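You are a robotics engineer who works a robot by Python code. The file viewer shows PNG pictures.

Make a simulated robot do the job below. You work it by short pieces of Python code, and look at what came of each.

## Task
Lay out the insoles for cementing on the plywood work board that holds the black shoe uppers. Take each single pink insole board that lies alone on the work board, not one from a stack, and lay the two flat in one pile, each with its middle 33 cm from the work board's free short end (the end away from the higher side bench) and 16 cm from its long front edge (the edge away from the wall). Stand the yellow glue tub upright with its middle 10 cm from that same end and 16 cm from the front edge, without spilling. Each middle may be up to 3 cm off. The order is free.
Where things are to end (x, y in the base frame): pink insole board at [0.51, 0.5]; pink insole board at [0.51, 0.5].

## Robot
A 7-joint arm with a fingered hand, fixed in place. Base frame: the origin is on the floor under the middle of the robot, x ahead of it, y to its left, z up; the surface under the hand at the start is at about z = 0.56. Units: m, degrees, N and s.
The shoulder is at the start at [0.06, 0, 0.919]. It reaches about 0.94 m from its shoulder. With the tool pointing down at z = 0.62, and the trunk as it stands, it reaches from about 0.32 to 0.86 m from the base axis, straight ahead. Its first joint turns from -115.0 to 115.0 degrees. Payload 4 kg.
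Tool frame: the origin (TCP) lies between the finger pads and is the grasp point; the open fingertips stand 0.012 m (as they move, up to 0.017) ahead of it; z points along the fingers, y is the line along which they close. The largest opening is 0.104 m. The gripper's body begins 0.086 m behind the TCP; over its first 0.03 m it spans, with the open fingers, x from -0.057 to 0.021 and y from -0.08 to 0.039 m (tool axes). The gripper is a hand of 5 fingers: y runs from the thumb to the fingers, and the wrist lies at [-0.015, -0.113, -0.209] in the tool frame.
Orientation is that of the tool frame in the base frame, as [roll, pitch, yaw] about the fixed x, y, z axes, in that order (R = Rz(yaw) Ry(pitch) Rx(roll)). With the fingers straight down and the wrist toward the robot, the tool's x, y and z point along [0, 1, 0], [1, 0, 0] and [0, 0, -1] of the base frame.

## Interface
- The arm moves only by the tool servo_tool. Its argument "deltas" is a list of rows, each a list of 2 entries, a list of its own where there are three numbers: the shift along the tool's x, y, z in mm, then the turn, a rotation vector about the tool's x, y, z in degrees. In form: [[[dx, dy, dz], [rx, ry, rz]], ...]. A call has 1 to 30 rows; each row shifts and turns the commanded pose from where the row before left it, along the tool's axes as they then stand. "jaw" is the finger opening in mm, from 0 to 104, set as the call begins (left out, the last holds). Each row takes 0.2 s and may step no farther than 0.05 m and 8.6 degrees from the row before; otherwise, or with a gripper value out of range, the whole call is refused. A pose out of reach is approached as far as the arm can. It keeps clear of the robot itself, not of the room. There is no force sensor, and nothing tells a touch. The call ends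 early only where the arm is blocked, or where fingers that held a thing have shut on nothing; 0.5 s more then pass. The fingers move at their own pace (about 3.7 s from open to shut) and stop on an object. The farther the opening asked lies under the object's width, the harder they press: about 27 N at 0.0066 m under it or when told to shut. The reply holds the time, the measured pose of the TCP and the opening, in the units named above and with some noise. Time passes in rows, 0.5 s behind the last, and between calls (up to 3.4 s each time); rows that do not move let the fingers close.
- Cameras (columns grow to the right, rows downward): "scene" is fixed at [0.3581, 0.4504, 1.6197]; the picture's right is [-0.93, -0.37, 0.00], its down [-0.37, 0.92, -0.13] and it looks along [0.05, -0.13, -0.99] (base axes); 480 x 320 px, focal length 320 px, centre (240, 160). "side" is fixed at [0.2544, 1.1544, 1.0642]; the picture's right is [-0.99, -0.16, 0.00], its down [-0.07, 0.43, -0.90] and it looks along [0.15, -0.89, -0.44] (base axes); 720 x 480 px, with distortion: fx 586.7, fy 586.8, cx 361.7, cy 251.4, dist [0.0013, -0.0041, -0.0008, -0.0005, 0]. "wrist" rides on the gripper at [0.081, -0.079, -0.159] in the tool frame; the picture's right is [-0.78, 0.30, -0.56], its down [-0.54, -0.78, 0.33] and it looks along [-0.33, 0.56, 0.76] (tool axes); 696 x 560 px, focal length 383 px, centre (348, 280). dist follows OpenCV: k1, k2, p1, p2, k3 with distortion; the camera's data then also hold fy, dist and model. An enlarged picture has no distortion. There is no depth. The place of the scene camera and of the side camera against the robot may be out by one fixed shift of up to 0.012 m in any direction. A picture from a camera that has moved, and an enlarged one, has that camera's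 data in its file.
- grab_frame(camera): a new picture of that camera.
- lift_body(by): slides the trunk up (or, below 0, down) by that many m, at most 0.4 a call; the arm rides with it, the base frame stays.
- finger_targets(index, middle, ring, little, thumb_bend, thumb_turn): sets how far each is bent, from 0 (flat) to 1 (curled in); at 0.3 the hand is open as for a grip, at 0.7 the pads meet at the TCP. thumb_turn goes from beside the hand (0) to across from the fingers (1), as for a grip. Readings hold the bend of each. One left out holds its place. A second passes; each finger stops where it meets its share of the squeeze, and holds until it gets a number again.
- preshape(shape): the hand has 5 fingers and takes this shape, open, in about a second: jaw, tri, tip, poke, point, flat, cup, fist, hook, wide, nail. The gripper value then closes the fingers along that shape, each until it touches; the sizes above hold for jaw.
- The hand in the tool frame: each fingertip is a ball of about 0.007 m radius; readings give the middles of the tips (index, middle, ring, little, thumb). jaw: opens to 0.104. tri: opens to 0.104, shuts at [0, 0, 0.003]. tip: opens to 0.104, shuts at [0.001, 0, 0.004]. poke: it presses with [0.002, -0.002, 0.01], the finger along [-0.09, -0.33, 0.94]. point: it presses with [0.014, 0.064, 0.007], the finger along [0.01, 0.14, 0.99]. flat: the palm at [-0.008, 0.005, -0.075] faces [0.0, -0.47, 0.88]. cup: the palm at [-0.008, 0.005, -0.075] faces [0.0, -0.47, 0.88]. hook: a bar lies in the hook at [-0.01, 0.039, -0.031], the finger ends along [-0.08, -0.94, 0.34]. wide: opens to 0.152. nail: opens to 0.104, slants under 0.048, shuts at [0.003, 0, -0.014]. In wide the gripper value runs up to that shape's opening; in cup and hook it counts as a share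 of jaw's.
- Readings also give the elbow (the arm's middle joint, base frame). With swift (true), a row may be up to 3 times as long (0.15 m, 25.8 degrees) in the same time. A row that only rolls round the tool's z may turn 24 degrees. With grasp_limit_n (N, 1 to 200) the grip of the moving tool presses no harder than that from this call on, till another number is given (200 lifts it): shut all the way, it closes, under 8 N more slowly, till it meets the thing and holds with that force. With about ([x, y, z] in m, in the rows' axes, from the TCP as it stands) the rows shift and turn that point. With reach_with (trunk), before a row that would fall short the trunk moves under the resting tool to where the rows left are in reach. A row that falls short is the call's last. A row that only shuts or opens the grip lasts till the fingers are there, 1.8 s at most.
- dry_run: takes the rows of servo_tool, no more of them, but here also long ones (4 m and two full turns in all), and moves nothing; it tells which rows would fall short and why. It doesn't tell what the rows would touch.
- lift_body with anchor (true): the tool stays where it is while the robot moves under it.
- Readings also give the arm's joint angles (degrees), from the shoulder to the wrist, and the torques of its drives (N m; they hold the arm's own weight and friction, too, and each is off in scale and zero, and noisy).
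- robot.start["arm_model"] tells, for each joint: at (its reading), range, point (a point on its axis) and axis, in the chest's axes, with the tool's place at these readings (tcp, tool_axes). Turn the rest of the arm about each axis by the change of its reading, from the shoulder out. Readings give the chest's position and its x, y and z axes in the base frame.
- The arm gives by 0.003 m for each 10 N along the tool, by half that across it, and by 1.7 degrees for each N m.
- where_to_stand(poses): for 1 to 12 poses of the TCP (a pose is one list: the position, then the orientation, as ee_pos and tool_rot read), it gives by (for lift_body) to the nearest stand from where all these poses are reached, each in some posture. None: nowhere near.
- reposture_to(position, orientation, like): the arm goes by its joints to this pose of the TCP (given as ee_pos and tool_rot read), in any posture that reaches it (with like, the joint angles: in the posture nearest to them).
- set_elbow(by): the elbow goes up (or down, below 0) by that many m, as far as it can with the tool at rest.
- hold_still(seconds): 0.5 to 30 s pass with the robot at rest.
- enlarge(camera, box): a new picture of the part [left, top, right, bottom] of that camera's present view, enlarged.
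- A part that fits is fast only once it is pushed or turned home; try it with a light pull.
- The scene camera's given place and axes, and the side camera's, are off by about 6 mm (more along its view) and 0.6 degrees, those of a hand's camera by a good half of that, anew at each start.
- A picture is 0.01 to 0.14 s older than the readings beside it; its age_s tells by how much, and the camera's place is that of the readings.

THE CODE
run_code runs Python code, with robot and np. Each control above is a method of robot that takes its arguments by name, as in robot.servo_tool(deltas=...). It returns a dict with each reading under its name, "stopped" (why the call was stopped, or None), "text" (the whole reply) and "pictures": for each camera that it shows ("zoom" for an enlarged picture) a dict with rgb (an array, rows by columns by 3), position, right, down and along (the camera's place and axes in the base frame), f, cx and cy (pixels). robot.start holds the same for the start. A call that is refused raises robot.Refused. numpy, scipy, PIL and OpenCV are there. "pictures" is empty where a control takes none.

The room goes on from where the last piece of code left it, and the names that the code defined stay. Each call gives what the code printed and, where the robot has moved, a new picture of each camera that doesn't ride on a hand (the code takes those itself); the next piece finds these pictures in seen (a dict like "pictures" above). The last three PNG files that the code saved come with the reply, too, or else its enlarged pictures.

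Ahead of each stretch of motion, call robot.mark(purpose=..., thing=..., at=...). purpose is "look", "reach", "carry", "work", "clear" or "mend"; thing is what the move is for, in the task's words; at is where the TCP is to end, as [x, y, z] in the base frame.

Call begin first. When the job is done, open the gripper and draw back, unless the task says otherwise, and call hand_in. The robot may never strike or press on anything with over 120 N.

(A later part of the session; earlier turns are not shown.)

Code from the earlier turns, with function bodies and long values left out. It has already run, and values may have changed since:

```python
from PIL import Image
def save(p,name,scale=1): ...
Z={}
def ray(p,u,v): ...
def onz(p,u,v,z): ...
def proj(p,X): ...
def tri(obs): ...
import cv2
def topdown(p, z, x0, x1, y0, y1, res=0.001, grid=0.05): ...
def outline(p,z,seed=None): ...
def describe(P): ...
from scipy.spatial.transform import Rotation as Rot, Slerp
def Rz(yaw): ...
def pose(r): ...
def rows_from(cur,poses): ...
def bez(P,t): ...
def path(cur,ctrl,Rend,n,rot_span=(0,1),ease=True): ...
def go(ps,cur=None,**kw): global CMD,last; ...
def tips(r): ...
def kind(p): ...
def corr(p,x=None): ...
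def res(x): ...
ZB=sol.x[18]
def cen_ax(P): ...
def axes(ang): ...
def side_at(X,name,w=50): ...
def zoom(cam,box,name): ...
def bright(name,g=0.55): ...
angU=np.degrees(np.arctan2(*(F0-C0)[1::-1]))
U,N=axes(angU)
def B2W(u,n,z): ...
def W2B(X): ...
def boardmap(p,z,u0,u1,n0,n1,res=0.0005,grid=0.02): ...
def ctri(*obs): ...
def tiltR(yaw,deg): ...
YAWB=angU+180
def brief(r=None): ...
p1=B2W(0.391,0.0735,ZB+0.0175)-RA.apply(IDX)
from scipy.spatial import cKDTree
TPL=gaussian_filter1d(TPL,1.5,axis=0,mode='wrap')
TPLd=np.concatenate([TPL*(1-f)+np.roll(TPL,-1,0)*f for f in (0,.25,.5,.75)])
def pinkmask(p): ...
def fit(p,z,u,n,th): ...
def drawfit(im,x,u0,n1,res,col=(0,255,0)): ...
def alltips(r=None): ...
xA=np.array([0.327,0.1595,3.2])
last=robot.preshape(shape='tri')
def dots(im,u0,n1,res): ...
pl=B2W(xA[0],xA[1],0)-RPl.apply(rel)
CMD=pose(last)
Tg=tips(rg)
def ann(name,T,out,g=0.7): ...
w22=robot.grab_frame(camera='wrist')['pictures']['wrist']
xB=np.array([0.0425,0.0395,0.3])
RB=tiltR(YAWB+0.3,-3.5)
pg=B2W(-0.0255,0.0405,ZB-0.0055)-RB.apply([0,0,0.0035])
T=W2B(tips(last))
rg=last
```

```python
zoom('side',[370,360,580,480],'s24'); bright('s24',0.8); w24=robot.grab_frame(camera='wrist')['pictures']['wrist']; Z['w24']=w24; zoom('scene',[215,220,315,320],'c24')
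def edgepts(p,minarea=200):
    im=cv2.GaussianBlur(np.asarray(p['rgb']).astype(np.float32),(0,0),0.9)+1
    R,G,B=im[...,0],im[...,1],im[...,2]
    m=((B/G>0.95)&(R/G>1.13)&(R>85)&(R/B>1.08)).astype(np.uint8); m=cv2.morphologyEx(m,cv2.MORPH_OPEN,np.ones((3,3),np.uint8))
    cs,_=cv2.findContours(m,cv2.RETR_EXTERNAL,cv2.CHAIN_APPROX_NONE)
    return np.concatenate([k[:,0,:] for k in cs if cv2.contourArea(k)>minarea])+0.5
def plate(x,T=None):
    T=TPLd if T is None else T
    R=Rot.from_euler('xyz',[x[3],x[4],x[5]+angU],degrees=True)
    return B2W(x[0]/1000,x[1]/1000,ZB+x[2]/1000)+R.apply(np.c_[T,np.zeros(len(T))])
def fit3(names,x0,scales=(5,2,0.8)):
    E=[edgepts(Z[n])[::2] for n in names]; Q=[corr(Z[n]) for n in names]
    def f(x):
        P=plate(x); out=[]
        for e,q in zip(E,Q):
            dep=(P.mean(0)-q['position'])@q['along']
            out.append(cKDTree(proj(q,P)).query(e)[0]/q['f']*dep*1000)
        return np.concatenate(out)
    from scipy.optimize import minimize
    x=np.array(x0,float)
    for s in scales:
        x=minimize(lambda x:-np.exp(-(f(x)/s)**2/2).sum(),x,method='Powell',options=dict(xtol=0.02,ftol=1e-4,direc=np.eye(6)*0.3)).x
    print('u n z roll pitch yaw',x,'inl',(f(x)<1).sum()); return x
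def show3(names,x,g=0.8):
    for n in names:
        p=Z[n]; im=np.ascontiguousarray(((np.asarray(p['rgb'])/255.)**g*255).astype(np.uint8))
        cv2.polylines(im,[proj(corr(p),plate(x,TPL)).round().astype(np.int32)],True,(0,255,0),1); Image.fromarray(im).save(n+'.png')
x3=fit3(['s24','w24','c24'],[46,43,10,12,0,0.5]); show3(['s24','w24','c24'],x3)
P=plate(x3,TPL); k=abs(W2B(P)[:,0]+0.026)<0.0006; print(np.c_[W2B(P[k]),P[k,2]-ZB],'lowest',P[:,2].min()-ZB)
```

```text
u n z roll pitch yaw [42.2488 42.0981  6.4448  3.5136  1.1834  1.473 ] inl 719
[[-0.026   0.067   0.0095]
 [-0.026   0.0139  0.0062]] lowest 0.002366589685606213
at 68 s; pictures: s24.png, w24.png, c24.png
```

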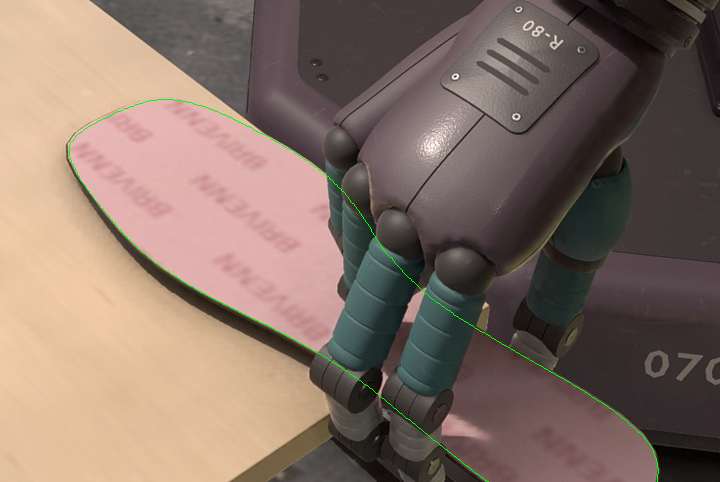

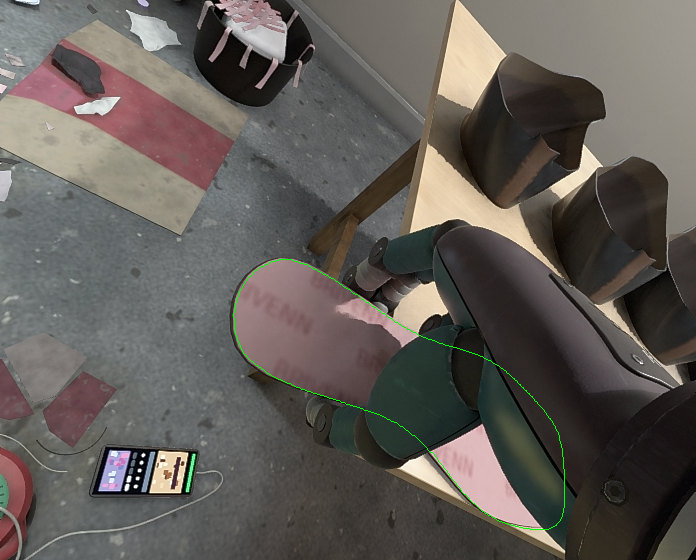

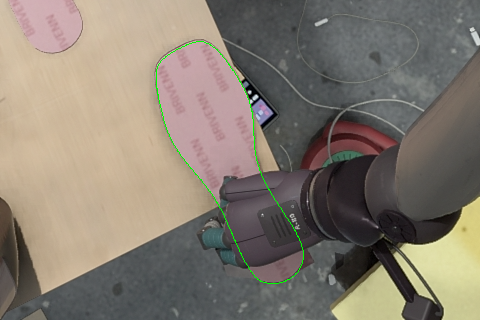

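```python
p1=pg+np.r_[N*0.012,0.028]
robot.mark(purpose='carry',thing='pink insole board',at=pl.round(4).tolist())
go(path(CMD,[p1],RB,6)); alltips()
zoom('side',[350,330,570,480],'s25'); Z['w25']=robot.grab_frame(camera='wrist')['pictures']['wrist']; zoom('scene',[210,215,315,320],'c25')
x3=fit3(['s25','w25','c25'],[42,52,24,4,10,-2]); show3(['s25','w25'],x3)
def inhand(x):
    p,R=pose(last); Q=R.inv().apply(plate(x)-p); k=abs(Q[:,0])<0.0002; print('edges in tool',Q[k][[0,-1]]); P=plate(x); print('lowest',P[:,2].min()-ZB,'centroid in tool',R.inv().apply(B2W(x[0]/1000,x[1]/1000,ZB+x[2]/1000)-p))
inhand(x3); zoom('wrist',[280,260,440,480],'w25z'); bright('w25z',0.7)
```

```text
t: 70.1
ee_pos: [0.1878, 0.668, 0.5859]
tool_rot: [176.7, -0.1, 135.3]
opening: 0.0396
shape: tri
bend: [0.54, 0.57, 1.0, 1.0, 0.54, 1.0]
fingertips: [[0.0095, 0.0271, 0.0037], [-0.0071, 0.0254, 0.0031], [-0.0247, -0.0055, -0.0659], [-0.0372, -0.0065, -0.0707], [0.0005, -0.026, 0.0021]]
joint angles: [-82.5, 69.2, 4.4, 67.4, 106.2, -28.5, -79.4]
joint torques: [0.78, -16.5, 0.95, -6.59, -0.43, -0.09, -0.1]
elbow: [0.1023, 0.3218, 1.044]
joints allow a turn about the tool's z of: [60.0, -30.0]
trunk travel left (down, up): [-0.498, 0.492]
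chest position: [0.0, 0.0034, 0.9182]
chest axes: [[1.0, 0.0, -0.0003], [0.0, 1.0, -0.0029], [0.0003, 0.0029, 1.0]]
stopped None err mm [1.0213 0.0381 0.1153]
[[-0.0344  0.0803  0.024 ]
 [-0.0178  0.0786  0.0245]
 [-0.0252  0.0272  0.0225]] open 0.0396 tq [0.78, -16.5, 0.95, -6.59, -0.43, -0.09, -0.1]
u n z roll pitch yaw [42.8359 54.2963 35.4231 -3.9296  4.8007  2.0376] inl 638
edges in tool [[-0.0001  0.0262 -0.0116]
 [-0.0002 -0.0265 -0.0184]]
lowest 0.02501414681585068 centroid in tool [-0.0676  0.0016 -0.0094]
at 70 s; pictures: scene, side, s25.png, w25.png, w25z.png
```

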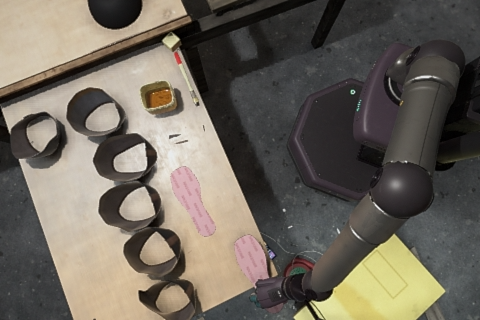

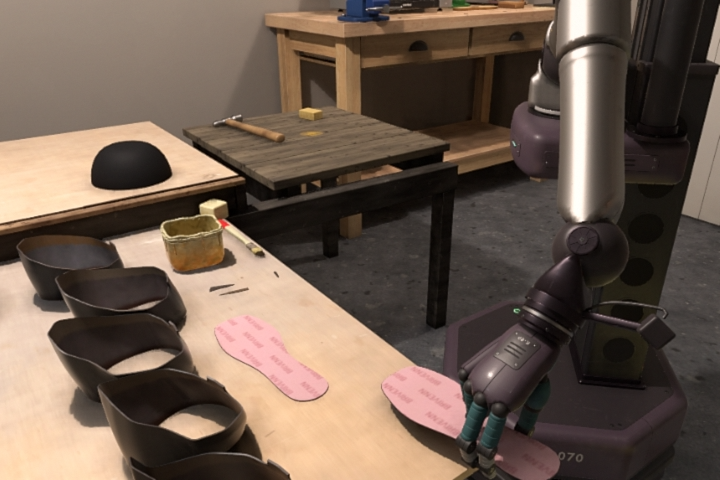

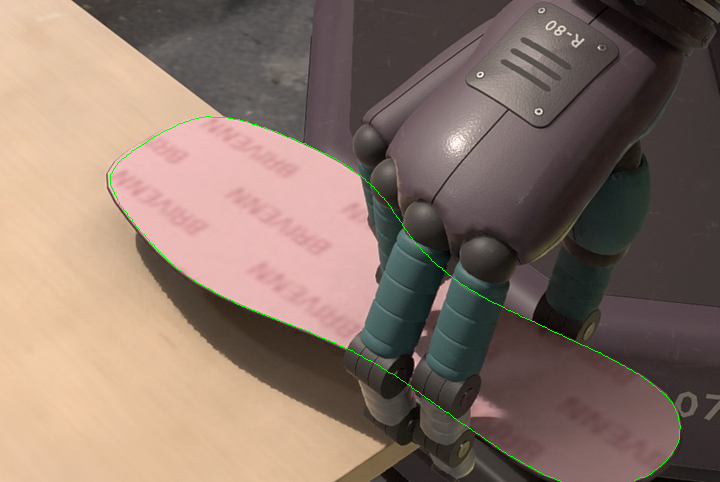

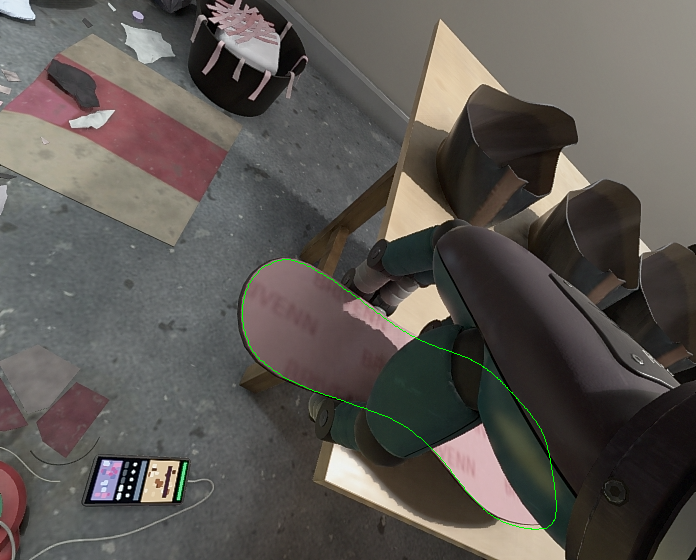

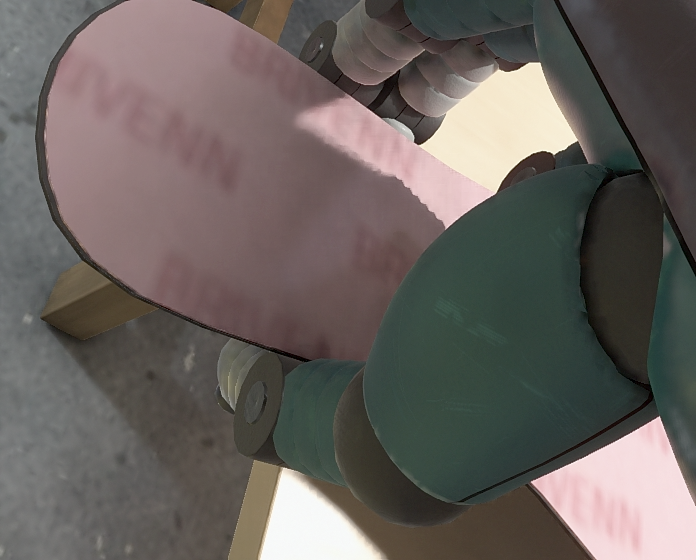

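```python
rel=np.array([-0.0676,0.0016,-0.0094])
RPl=tiltR(YAWB+1.5,-1.0)
pl=B2W(xA[0],xA[1],0)-RPl.apply(rel); pl[2]=ZB+0.0150
ph=pl+[0,0,0.018]
robot.mark(purpose='carry',thing='pink insole board',at=pl.round(4).tolist())
ps=path(CMD,[CMD[0]+np.r_[0.06*U+0.06*N,0.022],ph+np.r_[-0.06*U,0.02],ph],RPl,15)
go(ps); alltips()
zoom('side',[180,260,400,420],'s26'); Z['w26']=robot.grab_frame(camera='wrist')['pictures']['wrist']; zoom('scene',[140,145,265,250],'c26')
inh=lambda: None
save(Z['w26'],'w26.png')
```

```text
t: 73.4
ee_pos: [0.4612, 0.5405, 0.592]
tool_rot: [179.3, -0.1, 136.3]
opening: 0.0396
shape: tri
bend: [0.54, 0.58, 1.0, 1.0, 0.55, 1.0]
fingertips: [[0.0095, 0.0271, 0.0037], [-0.0086, 0.0245, 0.0028], [-0.0247, -0.0055, -0.0659], [-0.0372, -0.0065, -0.0707], [0.0008, -0.0258, 0.0036]]
joint angles: [-46.8, 66.4, 11.0, 72.2, 106.4, -11.3, -109.0]
joint torques: [0.07, -15.55, 2.81, -6.72, -0.17, 0.34, -0.08]
elbow: [0.2815, 0.2336, 1.0574]
joints allow a turn about the tool's z of: [90.0, -10.0]
trunk travel left (down, up): [-0.498, 0.492]
chest position: [0.001, 0.0028, 0.9168]
chest axes: [[1.0, 0.0, -0.0015], [0.0, 1.0, -0.0024], [0.0015, 0.0024, 1.0]]
stopped None err mm [-0.9073 -0.1275 -0.7912]
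[[0.2488 0.1825 0.0289]
 [0.267  0.1803 0.0297]
 [0.2586 0.1298 0.0283]] open 0.0396 tq [0.07, -15.55, 2.81, -6.72, -0.17, 0.34, -0.08]
at 73 s; pictures: scene, side, s26.png, c26.png, w26.png
```

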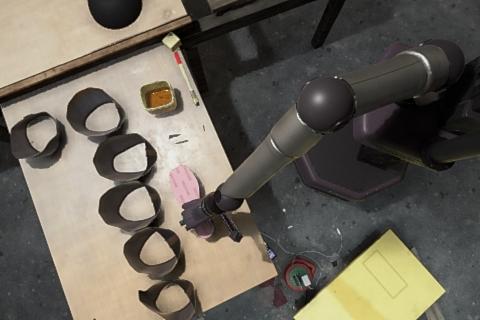

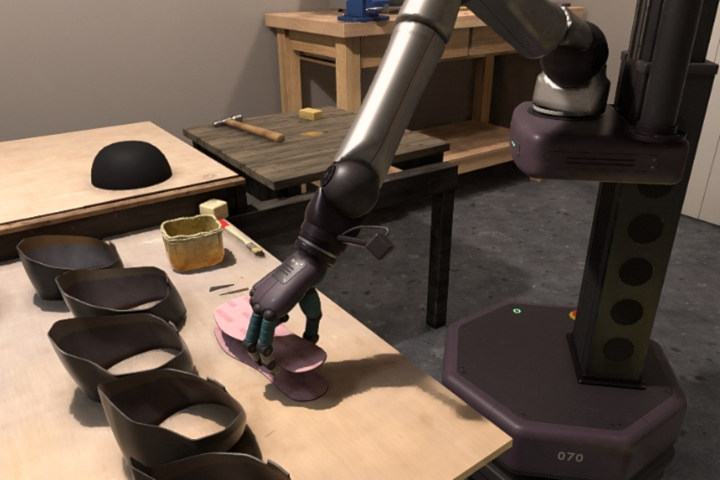

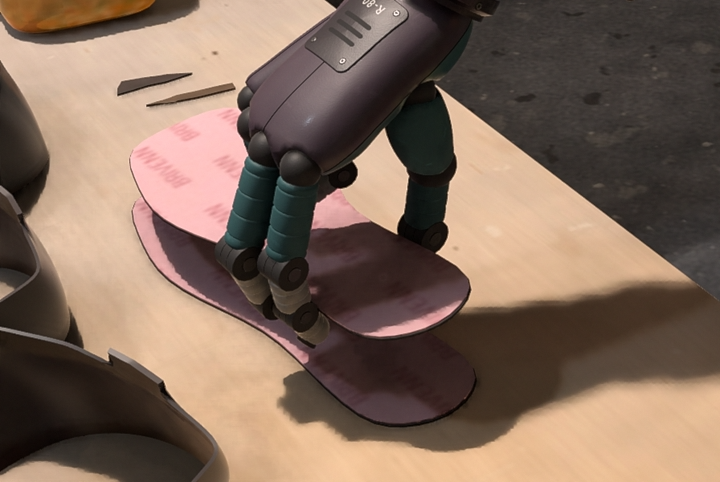

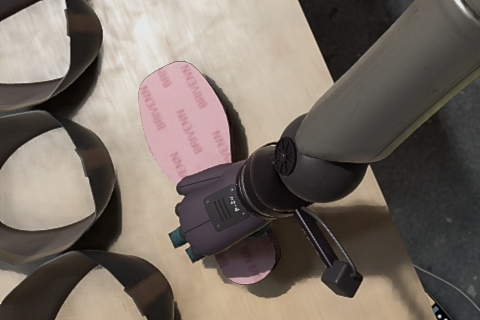

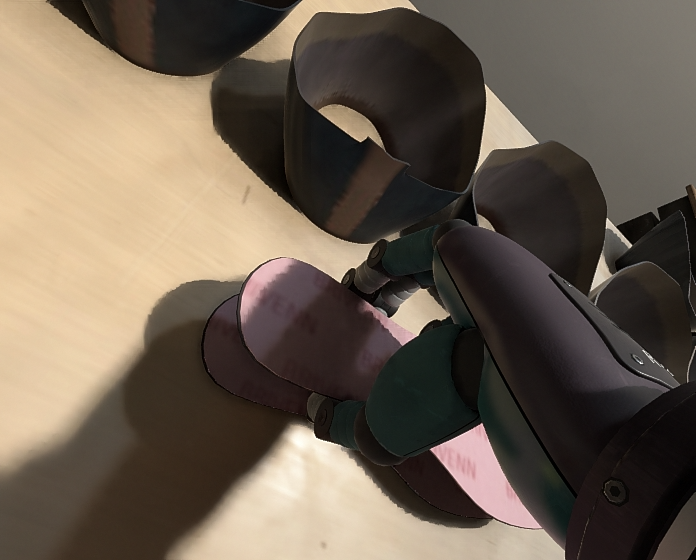

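```python
x3=fit3(['s26','w26','c26'],[326,159,41,-6,5.5,3.2],scales=(2.5,1.5,0.8)); show3(['s26','w26','c26'],x3); inhand(x3)
```

```text
u n z roll pitch yaw [327.1941 158.2417  40.7546  -5.0198   3.929    2.3699] inl 498
edges in tool [[-0.0001  0.0266 -0.0105]
 [ 0.     -0.0264 -0.0159]]
lowest 0.03141178782111098 centroid in tool [-0.0683  0.0014 -0.0086]
at 73 s; pictures: s26.png, w26.png, c26.png
```

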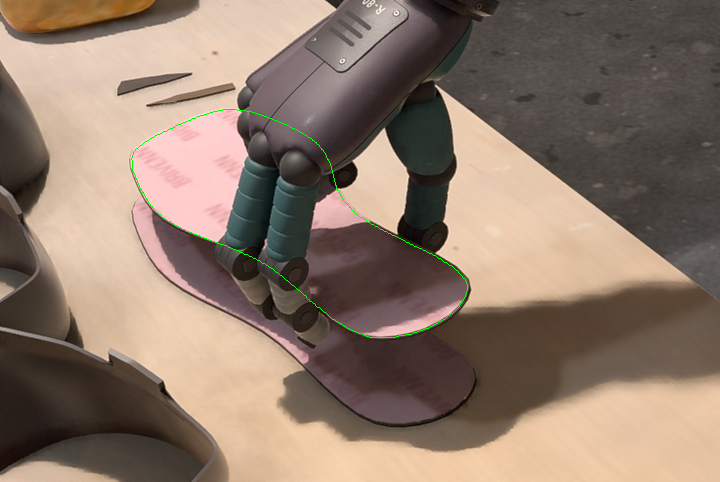

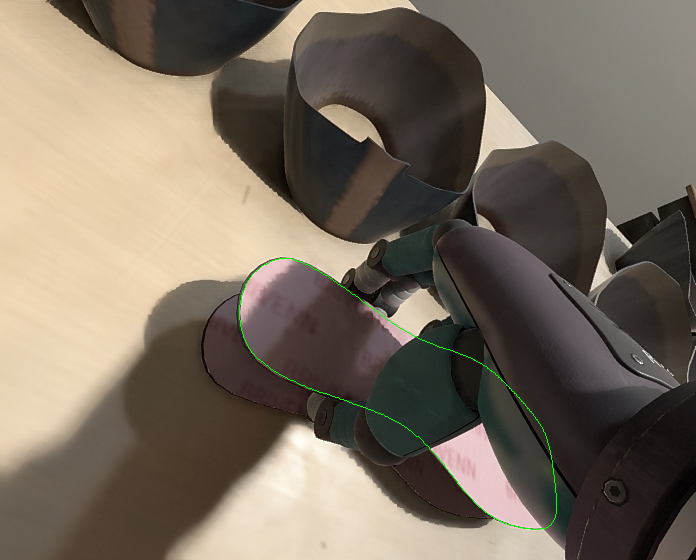

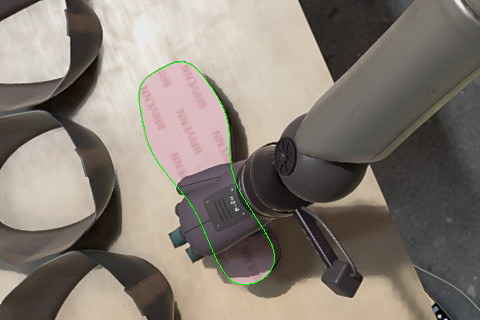

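```python
RPl2=tiltR(YAWB+2.3,-1.0)*Rot.from_rotvec([0,np.radians(4.0),0])
pl2=CMD[0]+np.r_[N*0.0004-U*0.0003,-0.015]
robot.mark(purpose='carry',thing='pink insole board',at=pl2.round(4).tolist())
go(path(CMD,[pl2],RPl2,6)); alltips()
zoom('side',[190,280,370,410],'s27')
robot.mark(purpose='clear',thing='pink insole board',at=pl2.round(4).tolist())
go([CMD],jaw=70); alltips()
zoom('side',[190,280,370,410],'s28'); Z['w28']=robot.grab_frame(camera='wrist')['pictures']['wrist']; bright('w28',0.8)
```

```text
t: 74.9
ee_pos: [0.4642, 0.5415, 0.5776]
tool_rot: [179.0, -3.8, 137.3]
opening: 0.0397
shape: tri
bend: [0.54, 0.58, 1.0, 1.0, 0.54, 1.0]
fingertips: [[0.0095, 0.0271, 0.0037], [-0.0086, 0.0245, 0.0028], [-0.0247, -0.0055, -0.0659], [-0.0372, -0.0065, -0.0707], [-0.0003, -0.0262, 0.0024]]
joint angles: [-44.3, 68.7, 12.3, 71.2, 105.9, -7.3, -109.5]
joint torques: [0.85, -15.64, 3.24, -7.48, -0.15, 0.43, -0.17]
elbow: [0.2928, 0.229, 1.0448]
joints allow a turn about the tool's z of: [90.0, -10.0]
trunk travel left (down, up): [-0.498, 0.492]
chest position: [0.0011, 0.0028, 0.9168]
chest axes: [[1.0, 0.0, -0.0015], [0.0, 1.0, -0.0023], [0.0015, 0.0023, 1.0]]
stopped None err mm [ 2.0231  0.3773 -0.1912]
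[[0.2496 0.1852 0.0152]
 [0.2678 0.1832 0.0149]
 [0.2614 0.1323 0.0149]] open 0.0397 tq [0.85, -15.64, 3.24, -7.48, -0.15, 0.43, -0.17]
t: 76.6
ee_pos: [0.4644, 0.5415, 0.5776]
tool_rot: [179.0, -3.8, 137.3]
opening: 0.0707
shape: tri
bend: [0.43, 0.43, 0.96, 0.96, 0.43, 0.99]
fingertips: [[0.0091, 0.0422, 0.0037], [-0.0087, 0.0415, 0.0041], [-0.0255, -0.0071, -0.0561], [-0.0363, -0.0077, -0.0631], [0.0002, -0.0424, 0.0033]]
joint angles: [-44.3, 68.7, 12.3, 71.2, 105.8, -7.3, -109.5]
joint torques: [0.44, -15.34, 2.76, -6.91, -0.08, 0.35, -0.07]
elbow: [0.2928, 0.229, 1.0448]
joints allow a turn about the tool's z of: [90.0, -10.0]
trunk travel left (down, up): [-0.498, 0.492]
chest position: [0.001, 0.0027, 0.9168]
chest axes: [[1.0, 0.0, -0.0015], [0.0, 1.0, -0.0023], [0.0015, 0.0023, 1.0]]
stopped None err mm [ 2.2231  0.3773 -0.1912]
[[0.2496 0.2004 0.0155]
 [0.2673 0.2004 0.0139]
 [0.2616 0.1162 0.0138]] open 0.0707 tq [0.44, -15.34, 2.76, -6.91, -0.08, 0.35, -0.07]
at 77 s; pictures: scene, side, s27.png, s28.png, w28.png
```

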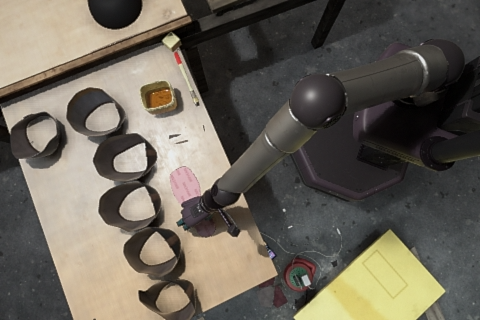

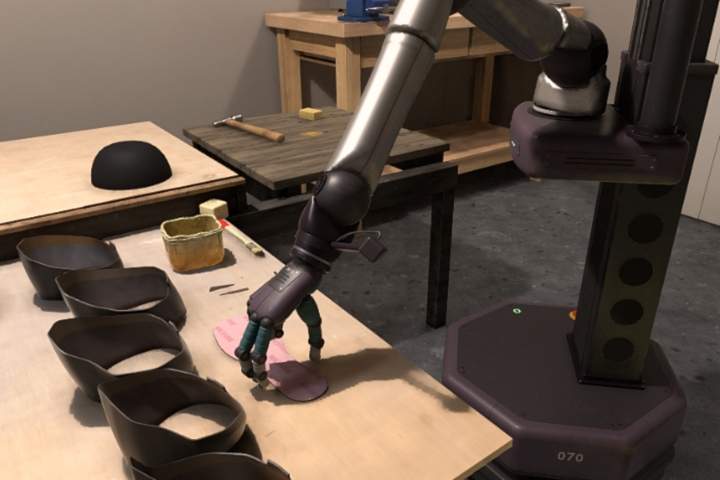

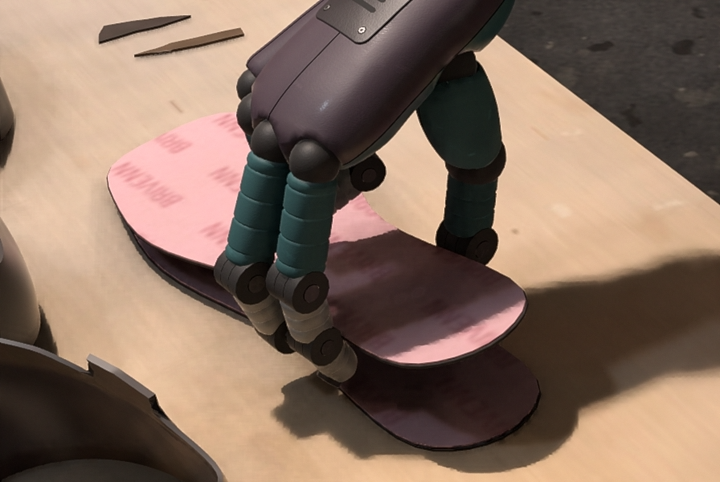

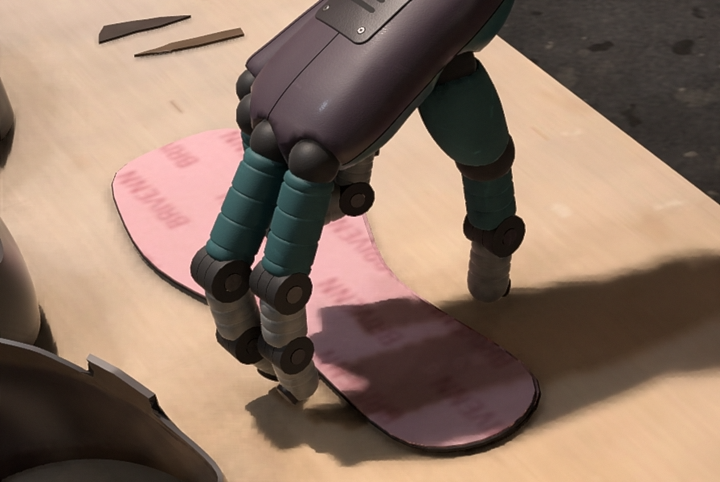

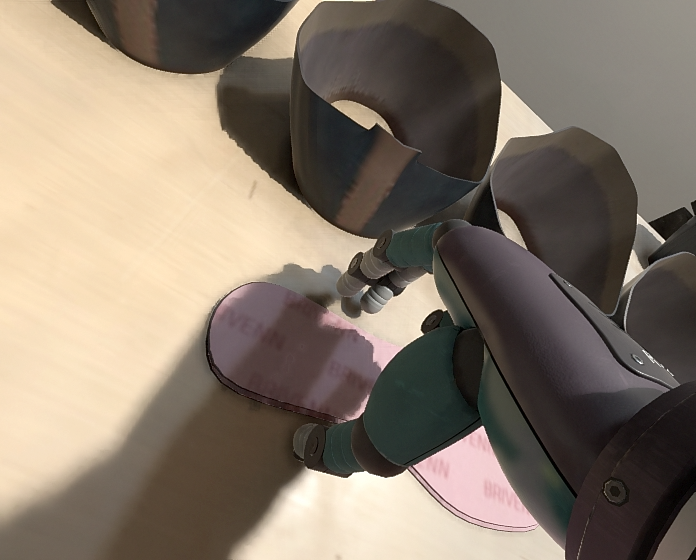

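```python
zoom('side',[150,205,240,280],'sT2'); zoom('scene',[130,72,190,122],'cT2')
ims=[]
for z in [0.628,0.632]:
    ims.append(np.hstack([boardmap(Z[n],z,0.59,0.75,0.05,0.21,res=0.0004) for n in ['cT2','sT2','wT']]))
Image.fromarray(np.vstack(ims)).save('tub.png')
AM=robot.start['arm_model']
def fk(q,chest=np.array([0.001,0.002,0.918])):
    p=np.array(AM['tcp']); R=Rot.from_matrix(np.array(AM['tool_axes']).T); pts_=[np.array(x) for x in AM['point']]
    for j in range(6,-1,-1):
        Rj=Rot.from_rotvec(np.array(AM['axis'][j])*np.radians(q[j]-AM['at'][j])); o=np.array(AM['point'][j])
        p=o+Rj.apply(p-o); R=Rj*R
    return p+chest,R
print(fk(last['joint angles'])[0],last['ee_pos'])
def RT(yaw,tilt,lean): return Rz(yaw)*Rot.from_rotvec([0,np.radians(lean),0])*Rot.from_rotvec([np.radians(tilt),0,0])
tg=B2W(0.094,0.16,0.61); print(tg)
for lean in (12,18):
  for yawE in (90,135):
    R1=RT(35,-8,lean); R2=RT(yawE,-8,lean); pt=np.array([0.731,0.228,0.61])
    ps=[(CMD[0]+[0,0,0.06],CMD[1]),(pt+[0,0,0.09],R1),(pt,R1),(pt+[0,0,0.03],R1),(np.array([0.54,0.44,0.64]),RT((35+yawE)/2,-8,lean)),(tg+[0,0,0.03],R2),(tg,R2),(tg+[0,0,0.1],R2)]
    print(lean,yawE,robot.dry_run(deltas=rows_from(CMD,ps))['text'].split('fingertips')[0],[round(float(np.linalg.norm(p+R.apply([-0.015,-0.113,-0.209])-[0.06,0,0.919])),3) for p,R in ps])
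```

```text
[0.4626 0.5408 0.5803] [0.4644, 0.5415, 0.5776]
[0.3475 0.66   0.61  ]
12 90 every row is in reach
 [0.561, 0.63, 0.641, 0.636, 0.571, 0.63, 0.635, 0.624]
12 135 every row is in reach
 [0.561, 0.63, 0.641, 0.636, 0.529, 0.577, 0.582, 0.569]
18 90 every row is in reach
 [0.561, 0.611, 0.624, 0.618, 0.554, 0.613, 0.619, 0.605]
18 135 every row is in reach
 [0.561, 0.611, 0.624, 0.618, 0.515, 0.571, 0.577, 0.563]
at 77 s; pictures: scene, side, sT2.png, cT2.png, tub.png
```

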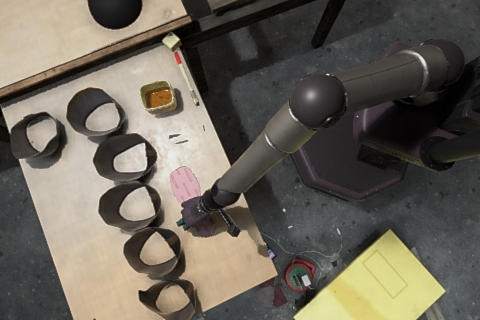

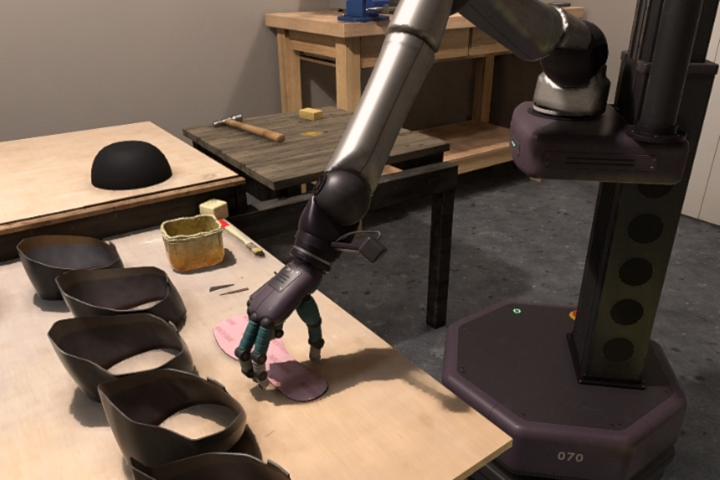

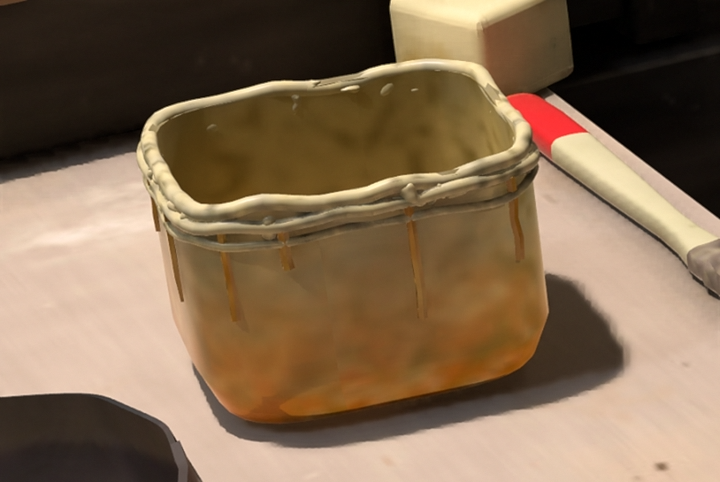

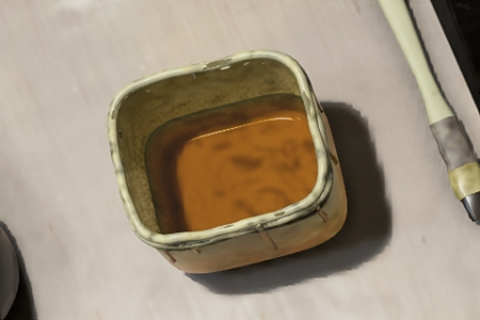

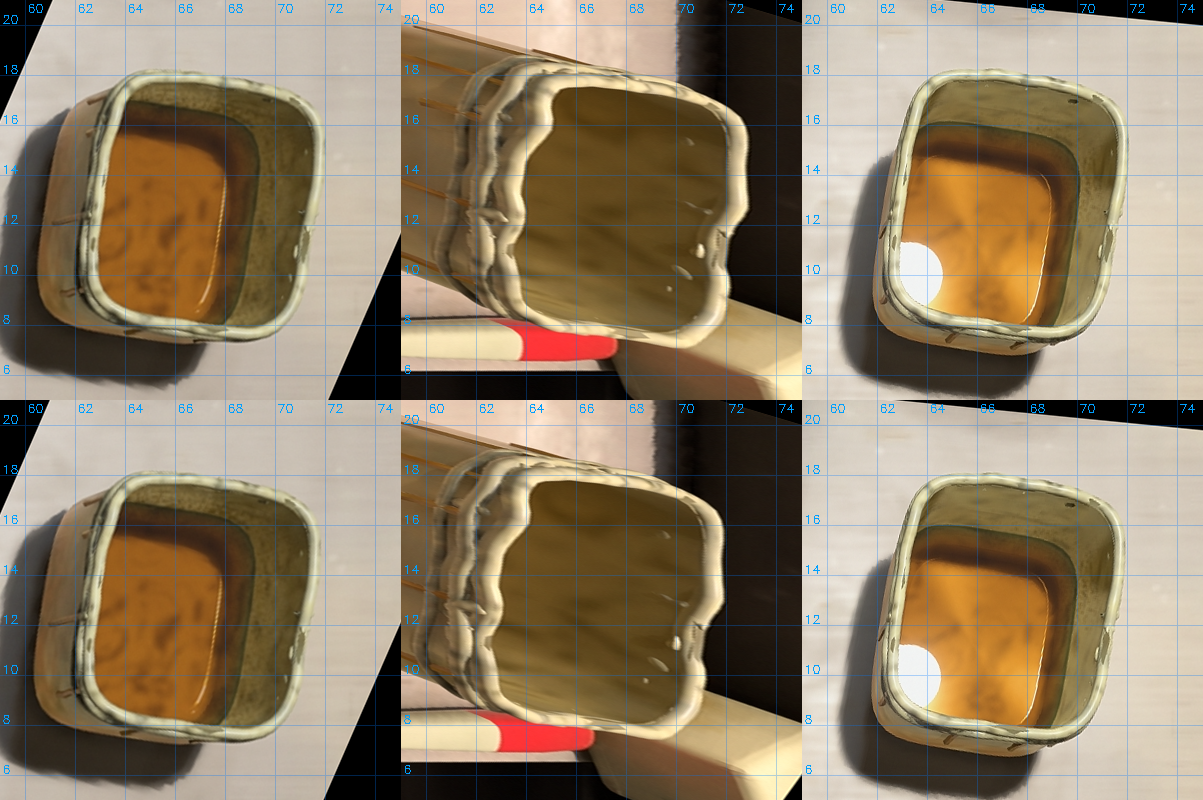

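```python
YT=angU-7.5+90
R1=RT(YT,-7,12)
tubc=B2W(0.670,0.127,0.6095)
xh=Rz(YT).apply([1,0,0])
pt=tubc+0.005*xh-R1.apply([0,0,0.003]); print(pt,tubc)
ph=pt+[0,0,0.062]
ps=path(CMD,[CMD[0]+[0,0,0.13],CMD[0]+[0,0,0.17],ph+[0,0,0.06],ph],R1,24,(0.08,0.97))
rows=rows_from(CMD,ps); print(max(np.linalg.norm(r[0]) for r in rows),max(np.linalg.norm(r[1]) for r in rows))
d=robot.dry_run(deltas=rows)['text']; print(d); assert d.startswith('every row')
robot.mark(purpose='reach',thing='yellow glue tub',at=pt.round(4).tolist())
go(ps)
last=robot.preshape(shape='wide'); print(last['text'])
Z['w30']=robot.grab_frame(camera='wrist')['pictures']['wrist']; bright('w30',0.9); zoom('side',[110,140,290,290],'s30')
im=boardmap(Z['w30'],0.6315,0.57,0.77,0.04,0.22,res=0.0004)
for t in W2B(tips(last)): cv2.circle(im,(int((t[0]-0.57)/0.0004),int((0.22-t[1])/0.0004)),17,(255,0,0),1)
Image.fromarray(im).save('m4.png')
```

```text
[0.7356 0.2332 0.6124] [0.7324 0.2302 0.6095]
33.80425958366785 7.411299751055816
every row is in reach
fingertips at the last pose, as now bent (base frame): [[0.768, 0.204, 0.677], [0.754, 0.194, 0.673], [0.699, 0.222, 0.722], [0.688, 0.216, 0.725], [0.711, 0.267, 0.666]]
t: 81.9
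ee_pos: [0.7351, 0.2324, 0.6744]
tool_rot: [172.9, -11.9, 37.3]
opening: 0.0707
shape: tri
bend: [0.43, 0.43, 0.95, 0.96, 0.43, 0.99]
fingertips: [[0.0091, 0.0422, 0.0037], [-0.0087, 0.0415, 0.0041], [-0.0255, -0.0071, -0.0561], [-0.0364, -0.0088, -0.061], [0.0002, -0.0424, 0.0033]]
joint angles: [-31.8, 69.3, -5.7, 51.9, 131.3, -53.1, -63.5]
joint torques: [0.89, -16.47, -2.23, -7.74, -0.77, -0.01, -0.11]
elbow: [0.3355, 0.17, 1.044]
joints allow a turn about the tool's z of: [30.0, -160.0]
trunk travel left (down, up): [-0.498, 0.492]
chest position: [0.0023, 0.0015, 0.919]
chest axes: [[1.0, 0.0, -0.0021], [0.0, 1.0, -0.0018], [0.0021, 0.0018, 1.0]]
stopped None err mm [-0.5306 -0.7872 -0.0126]
t: 82.8
ee_pos: [0.735, 0.2326, 0.6741]
tool_rot: [172.8, -11.9, 37.5]
opening: 0.1517
shape: wide
bend: [0.15, 0.17, 0.18, 0.13, 0.0, 1.0]
fingertips: [[0.0053, 0.0822, -0.0135], [-0.011, 0.0813, -0.0124], [-0.0287, 0.0766, -0.0122], [-0.0472, 0.0695, -0.0291], [0.0, -0.083, -0.0154]]
joint angles: [-31.8, 69.3, -5.7, 51.9, 131.3, -53.1, -63.5]
joint torques: [0.44, -16.92, -1.82, -8.11, -0.75, -0.13, -0.16]
elbow: [0.3355, 0.17, 1.044]
trunk travel left (down, up): [-0.498, 0.492]
chest position: [0.0023, 0.0015, 0.919]
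chest axes: [[1.0, 0.0, -0.0021], [0.0, 1.0, -0.0017], [0.0021, 0.0017, 1.0]]
at 83 s; pictures: scene, side, w30.png, s30.png, m4.png
```

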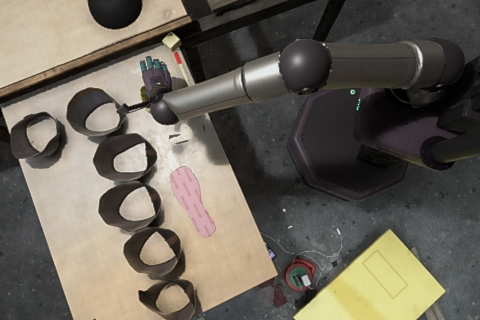

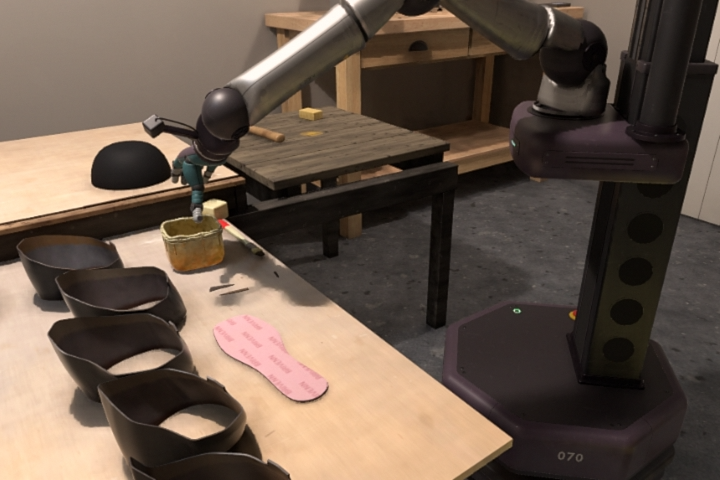

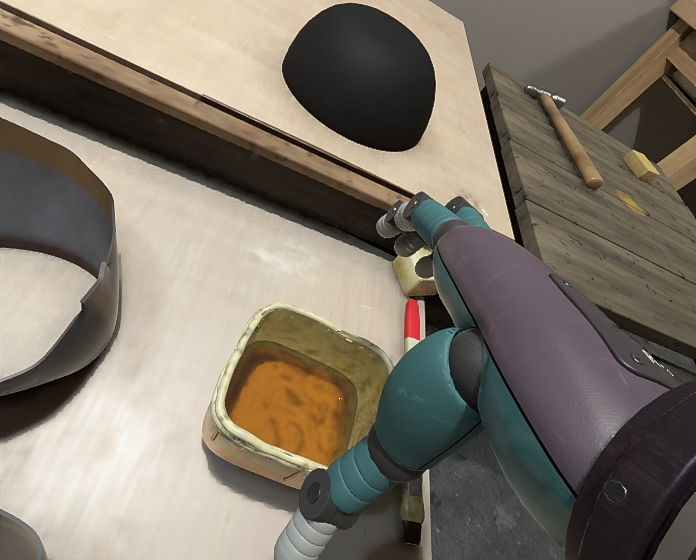

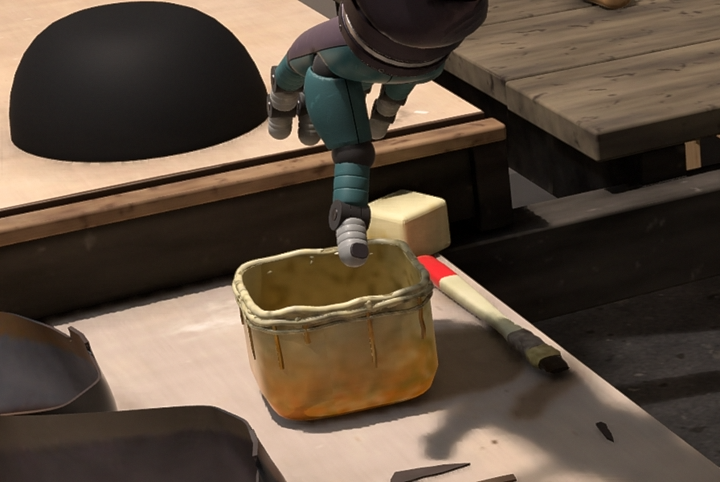

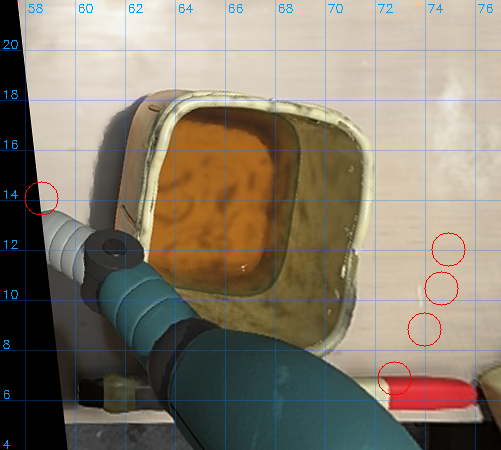

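```python
pt2=pt+np.r_[U*0.001+N*0.0025,0]
robot.mark(purpose='reach',thing='yellow glue tub',at=pt2.round(4).tolist())
go(path(CMD,[pt2],R1,8),jaw=130)
zoom('wrist',[200,200,500,540],'w31a'); bright('w31a',0.8)
assert last['stopped'] is None and abs(last['ee_pos'][2]-pt2[2])<0.003
go([CMD]*2,jaw=60,grasp_limit_n=20); rT=last
T=tips(last); print(np.c_[W2B(T),T[:,2]-ZB])
zoom('wrist',[200,200,500,540],'w31'); bright('w31',0.8); zoom('side',[130,180,260,285],'s31')
```

```text
t: 84.9
ee_pos: [0.7374, 0.2337, 0.6116]
tool_rot: [172.8, -11.9, 37.5]
opening: 0.1297
shape: wide
bend: [0.23, 0.23, 0.21, 0.13, 0.0, 1.0]
fingertips: [[0.0052, 0.0718, -0.0051], [-0.0109, 0.0713, -0.0035], [-0.028, 0.0732, -0.0084], [-0.0432, 0.0689, -0.028], [0.0004, -0.0733, -0.0063]]
joint angles: [-32.2, 77.0, -6.8, 47.6, 130.9, -51.0, -60.4]
joint torques: [0.4, -16.34, -1.07, -7.98, -0.75, -0.25, -0.23]
elbow: [0.3467, 0.1828, 0.9985]
joints allow a turn about the tool's z of: [30.0, -160.0]
trunk travel left (down, up): [-0.498, 0.492]
chest position: [0.0022, 0.0025, 0.9176]
chest axes: [[1.0, 0.0, -0.0021], [0.0, 1.0, -0.0018], [0.0021, 0.0018, 1.0]]
stopped None err mm [-0.7031 -0.5534 -0.8126]
t: 86.8
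ee_pos: [0.7375, 0.2336, 0.6115]
tool_rot: [172.8, -11.8, 37.5]
opening: 0.0839
shape: wide
bend: [0.38, 0.39, 0.4, 0.41, 0.37, 0.98]
fingertips: [[0.0054, 0.048, 0.0035], [-0.0103, 0.0477, 0.0039], [-0.028, 0.0476, -0.0006], [-0.043, 0.0471, -0.0141], [0.0013, -0.0497, 0.003]]
joint angles: [-32.1, 77.0, -6.7, 47.4, 131.0, -51.1, -60.6]
joint torques: [-0.49, -16.81, -1.98, -7.07, -0.66, -0.05, -0.13]
elbow: [0.3484, 0.1811, 0.9969]
joints allow a turn about the tool's z of: [30.0, -160.0]
trunk travel left (down, up): [-0.498, 0.492]
chest position: [0.0022, 0.0024, 0.9176]
chest axes: [[1.0, -0.0001, -0.0021], [0.0001, 1.0, -0.0018], [0.0021, 0.0018, 1.0]]
stopped None err mm [-0.6031 -0.6534 -0.9126]
[[0.7195 0.1313 0.0553]
 [0.7172 0.1162 0.0517]
 [0.7142 0.0982 0.0524]
 [0.7097 0.0813 0.0624]
 [0.6232 0.1426 0.043 ]]
at 87 s; pictures: scene, side, w31a.png, w31.png, s31.png
```

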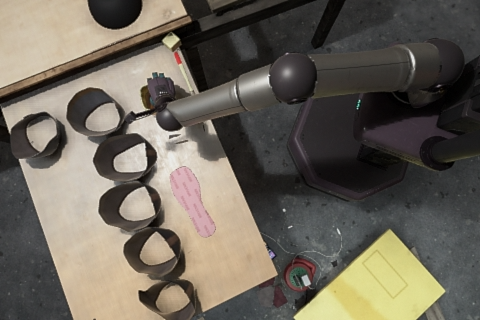

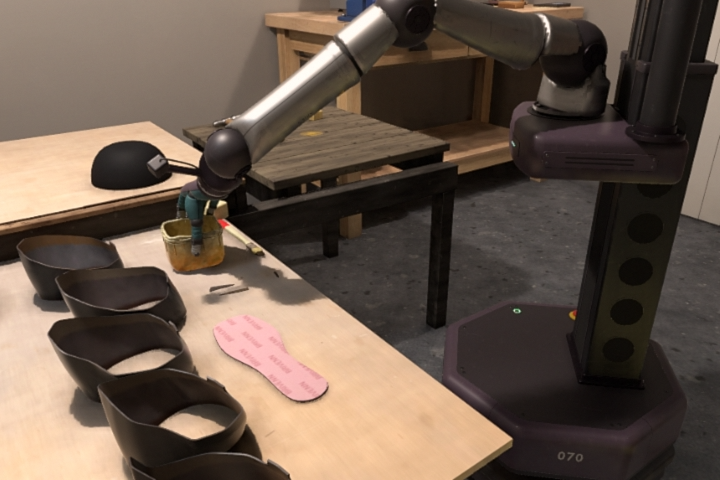

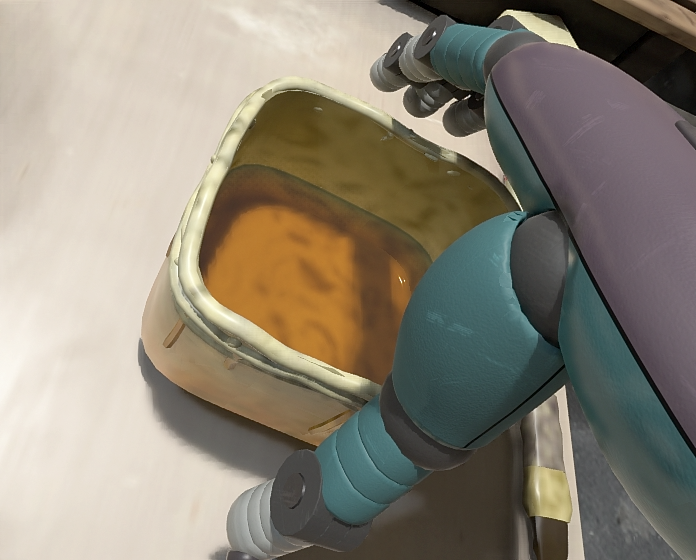

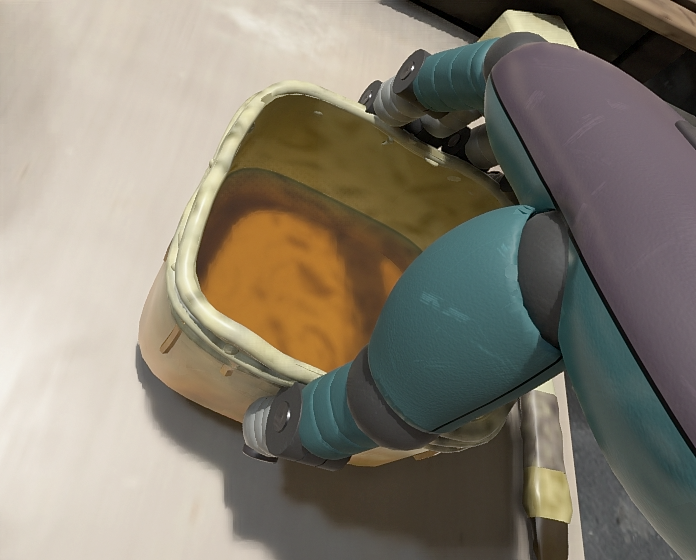

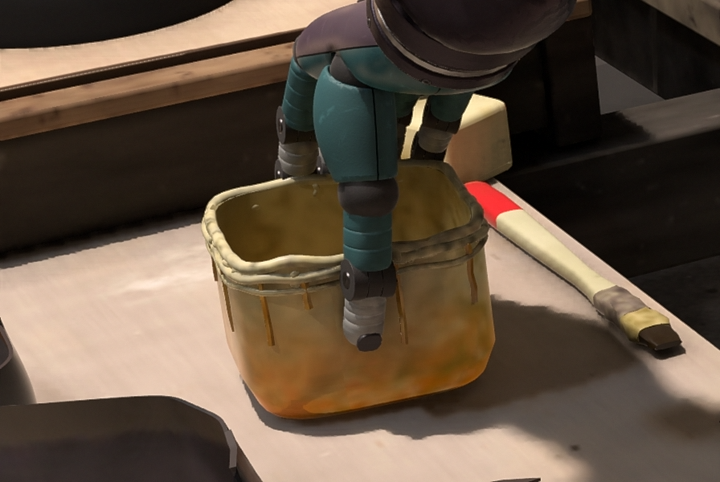

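```python
robot.mark(purpose='carry',thing='yellow glue tub',at=[0.3475,0.66,0.612])
go(path(CMD,[pt2+[0,0,0.03]],R1,6))
zoom('wrist',[200,200,500,540],'w32'); bright('w32',0.8); zoom('side',[130,180,260,285],'s32')
```

```text
t: 88.4
ee_pos: [0.739, 0.2326, 0.641]
tool_rot: [172.8, -11.9, 37.5]
opening: 0.0855
shape: wide
bend: [0.38, 0.39, 0.4, 0.4, 0.36, 0.98]
fingertips: [[0.0066, 0.0491, 0.0038], [-0.0108, 0.0477, 0.0034], [-0.028, 0.0476, -0.0006], [-0.043, 0.0471, -0.0141], [0.0001, -0.0509, 0.0027]]
joint angles: [-32.6, 73.5, -7.7, 49.6, 132.7, -51.5, -62.4]
joint torques: [1.11, -18.23, -2.01, -8.28, -0.93, -0.18, -0.13]
elbow: [0.3432, 0.1796, 1.018]
joints allow a turn about the tool's z of: [30.0, -160.0]
trunk travel left (down, up): [-0.498, 0.492]
chest position: [0.0022, 0.0025, 0.9176]
chest axes: [[1.0, 0.0, -0.0022], [0.0, 1.0, -0.0018], [0.0022, 0.0018, 1.0]]
stopped None err mm [ 0.8969 -1.6534 -1.4126]
at 88 s; pictures: scene, side, w32.png, s32.png
```

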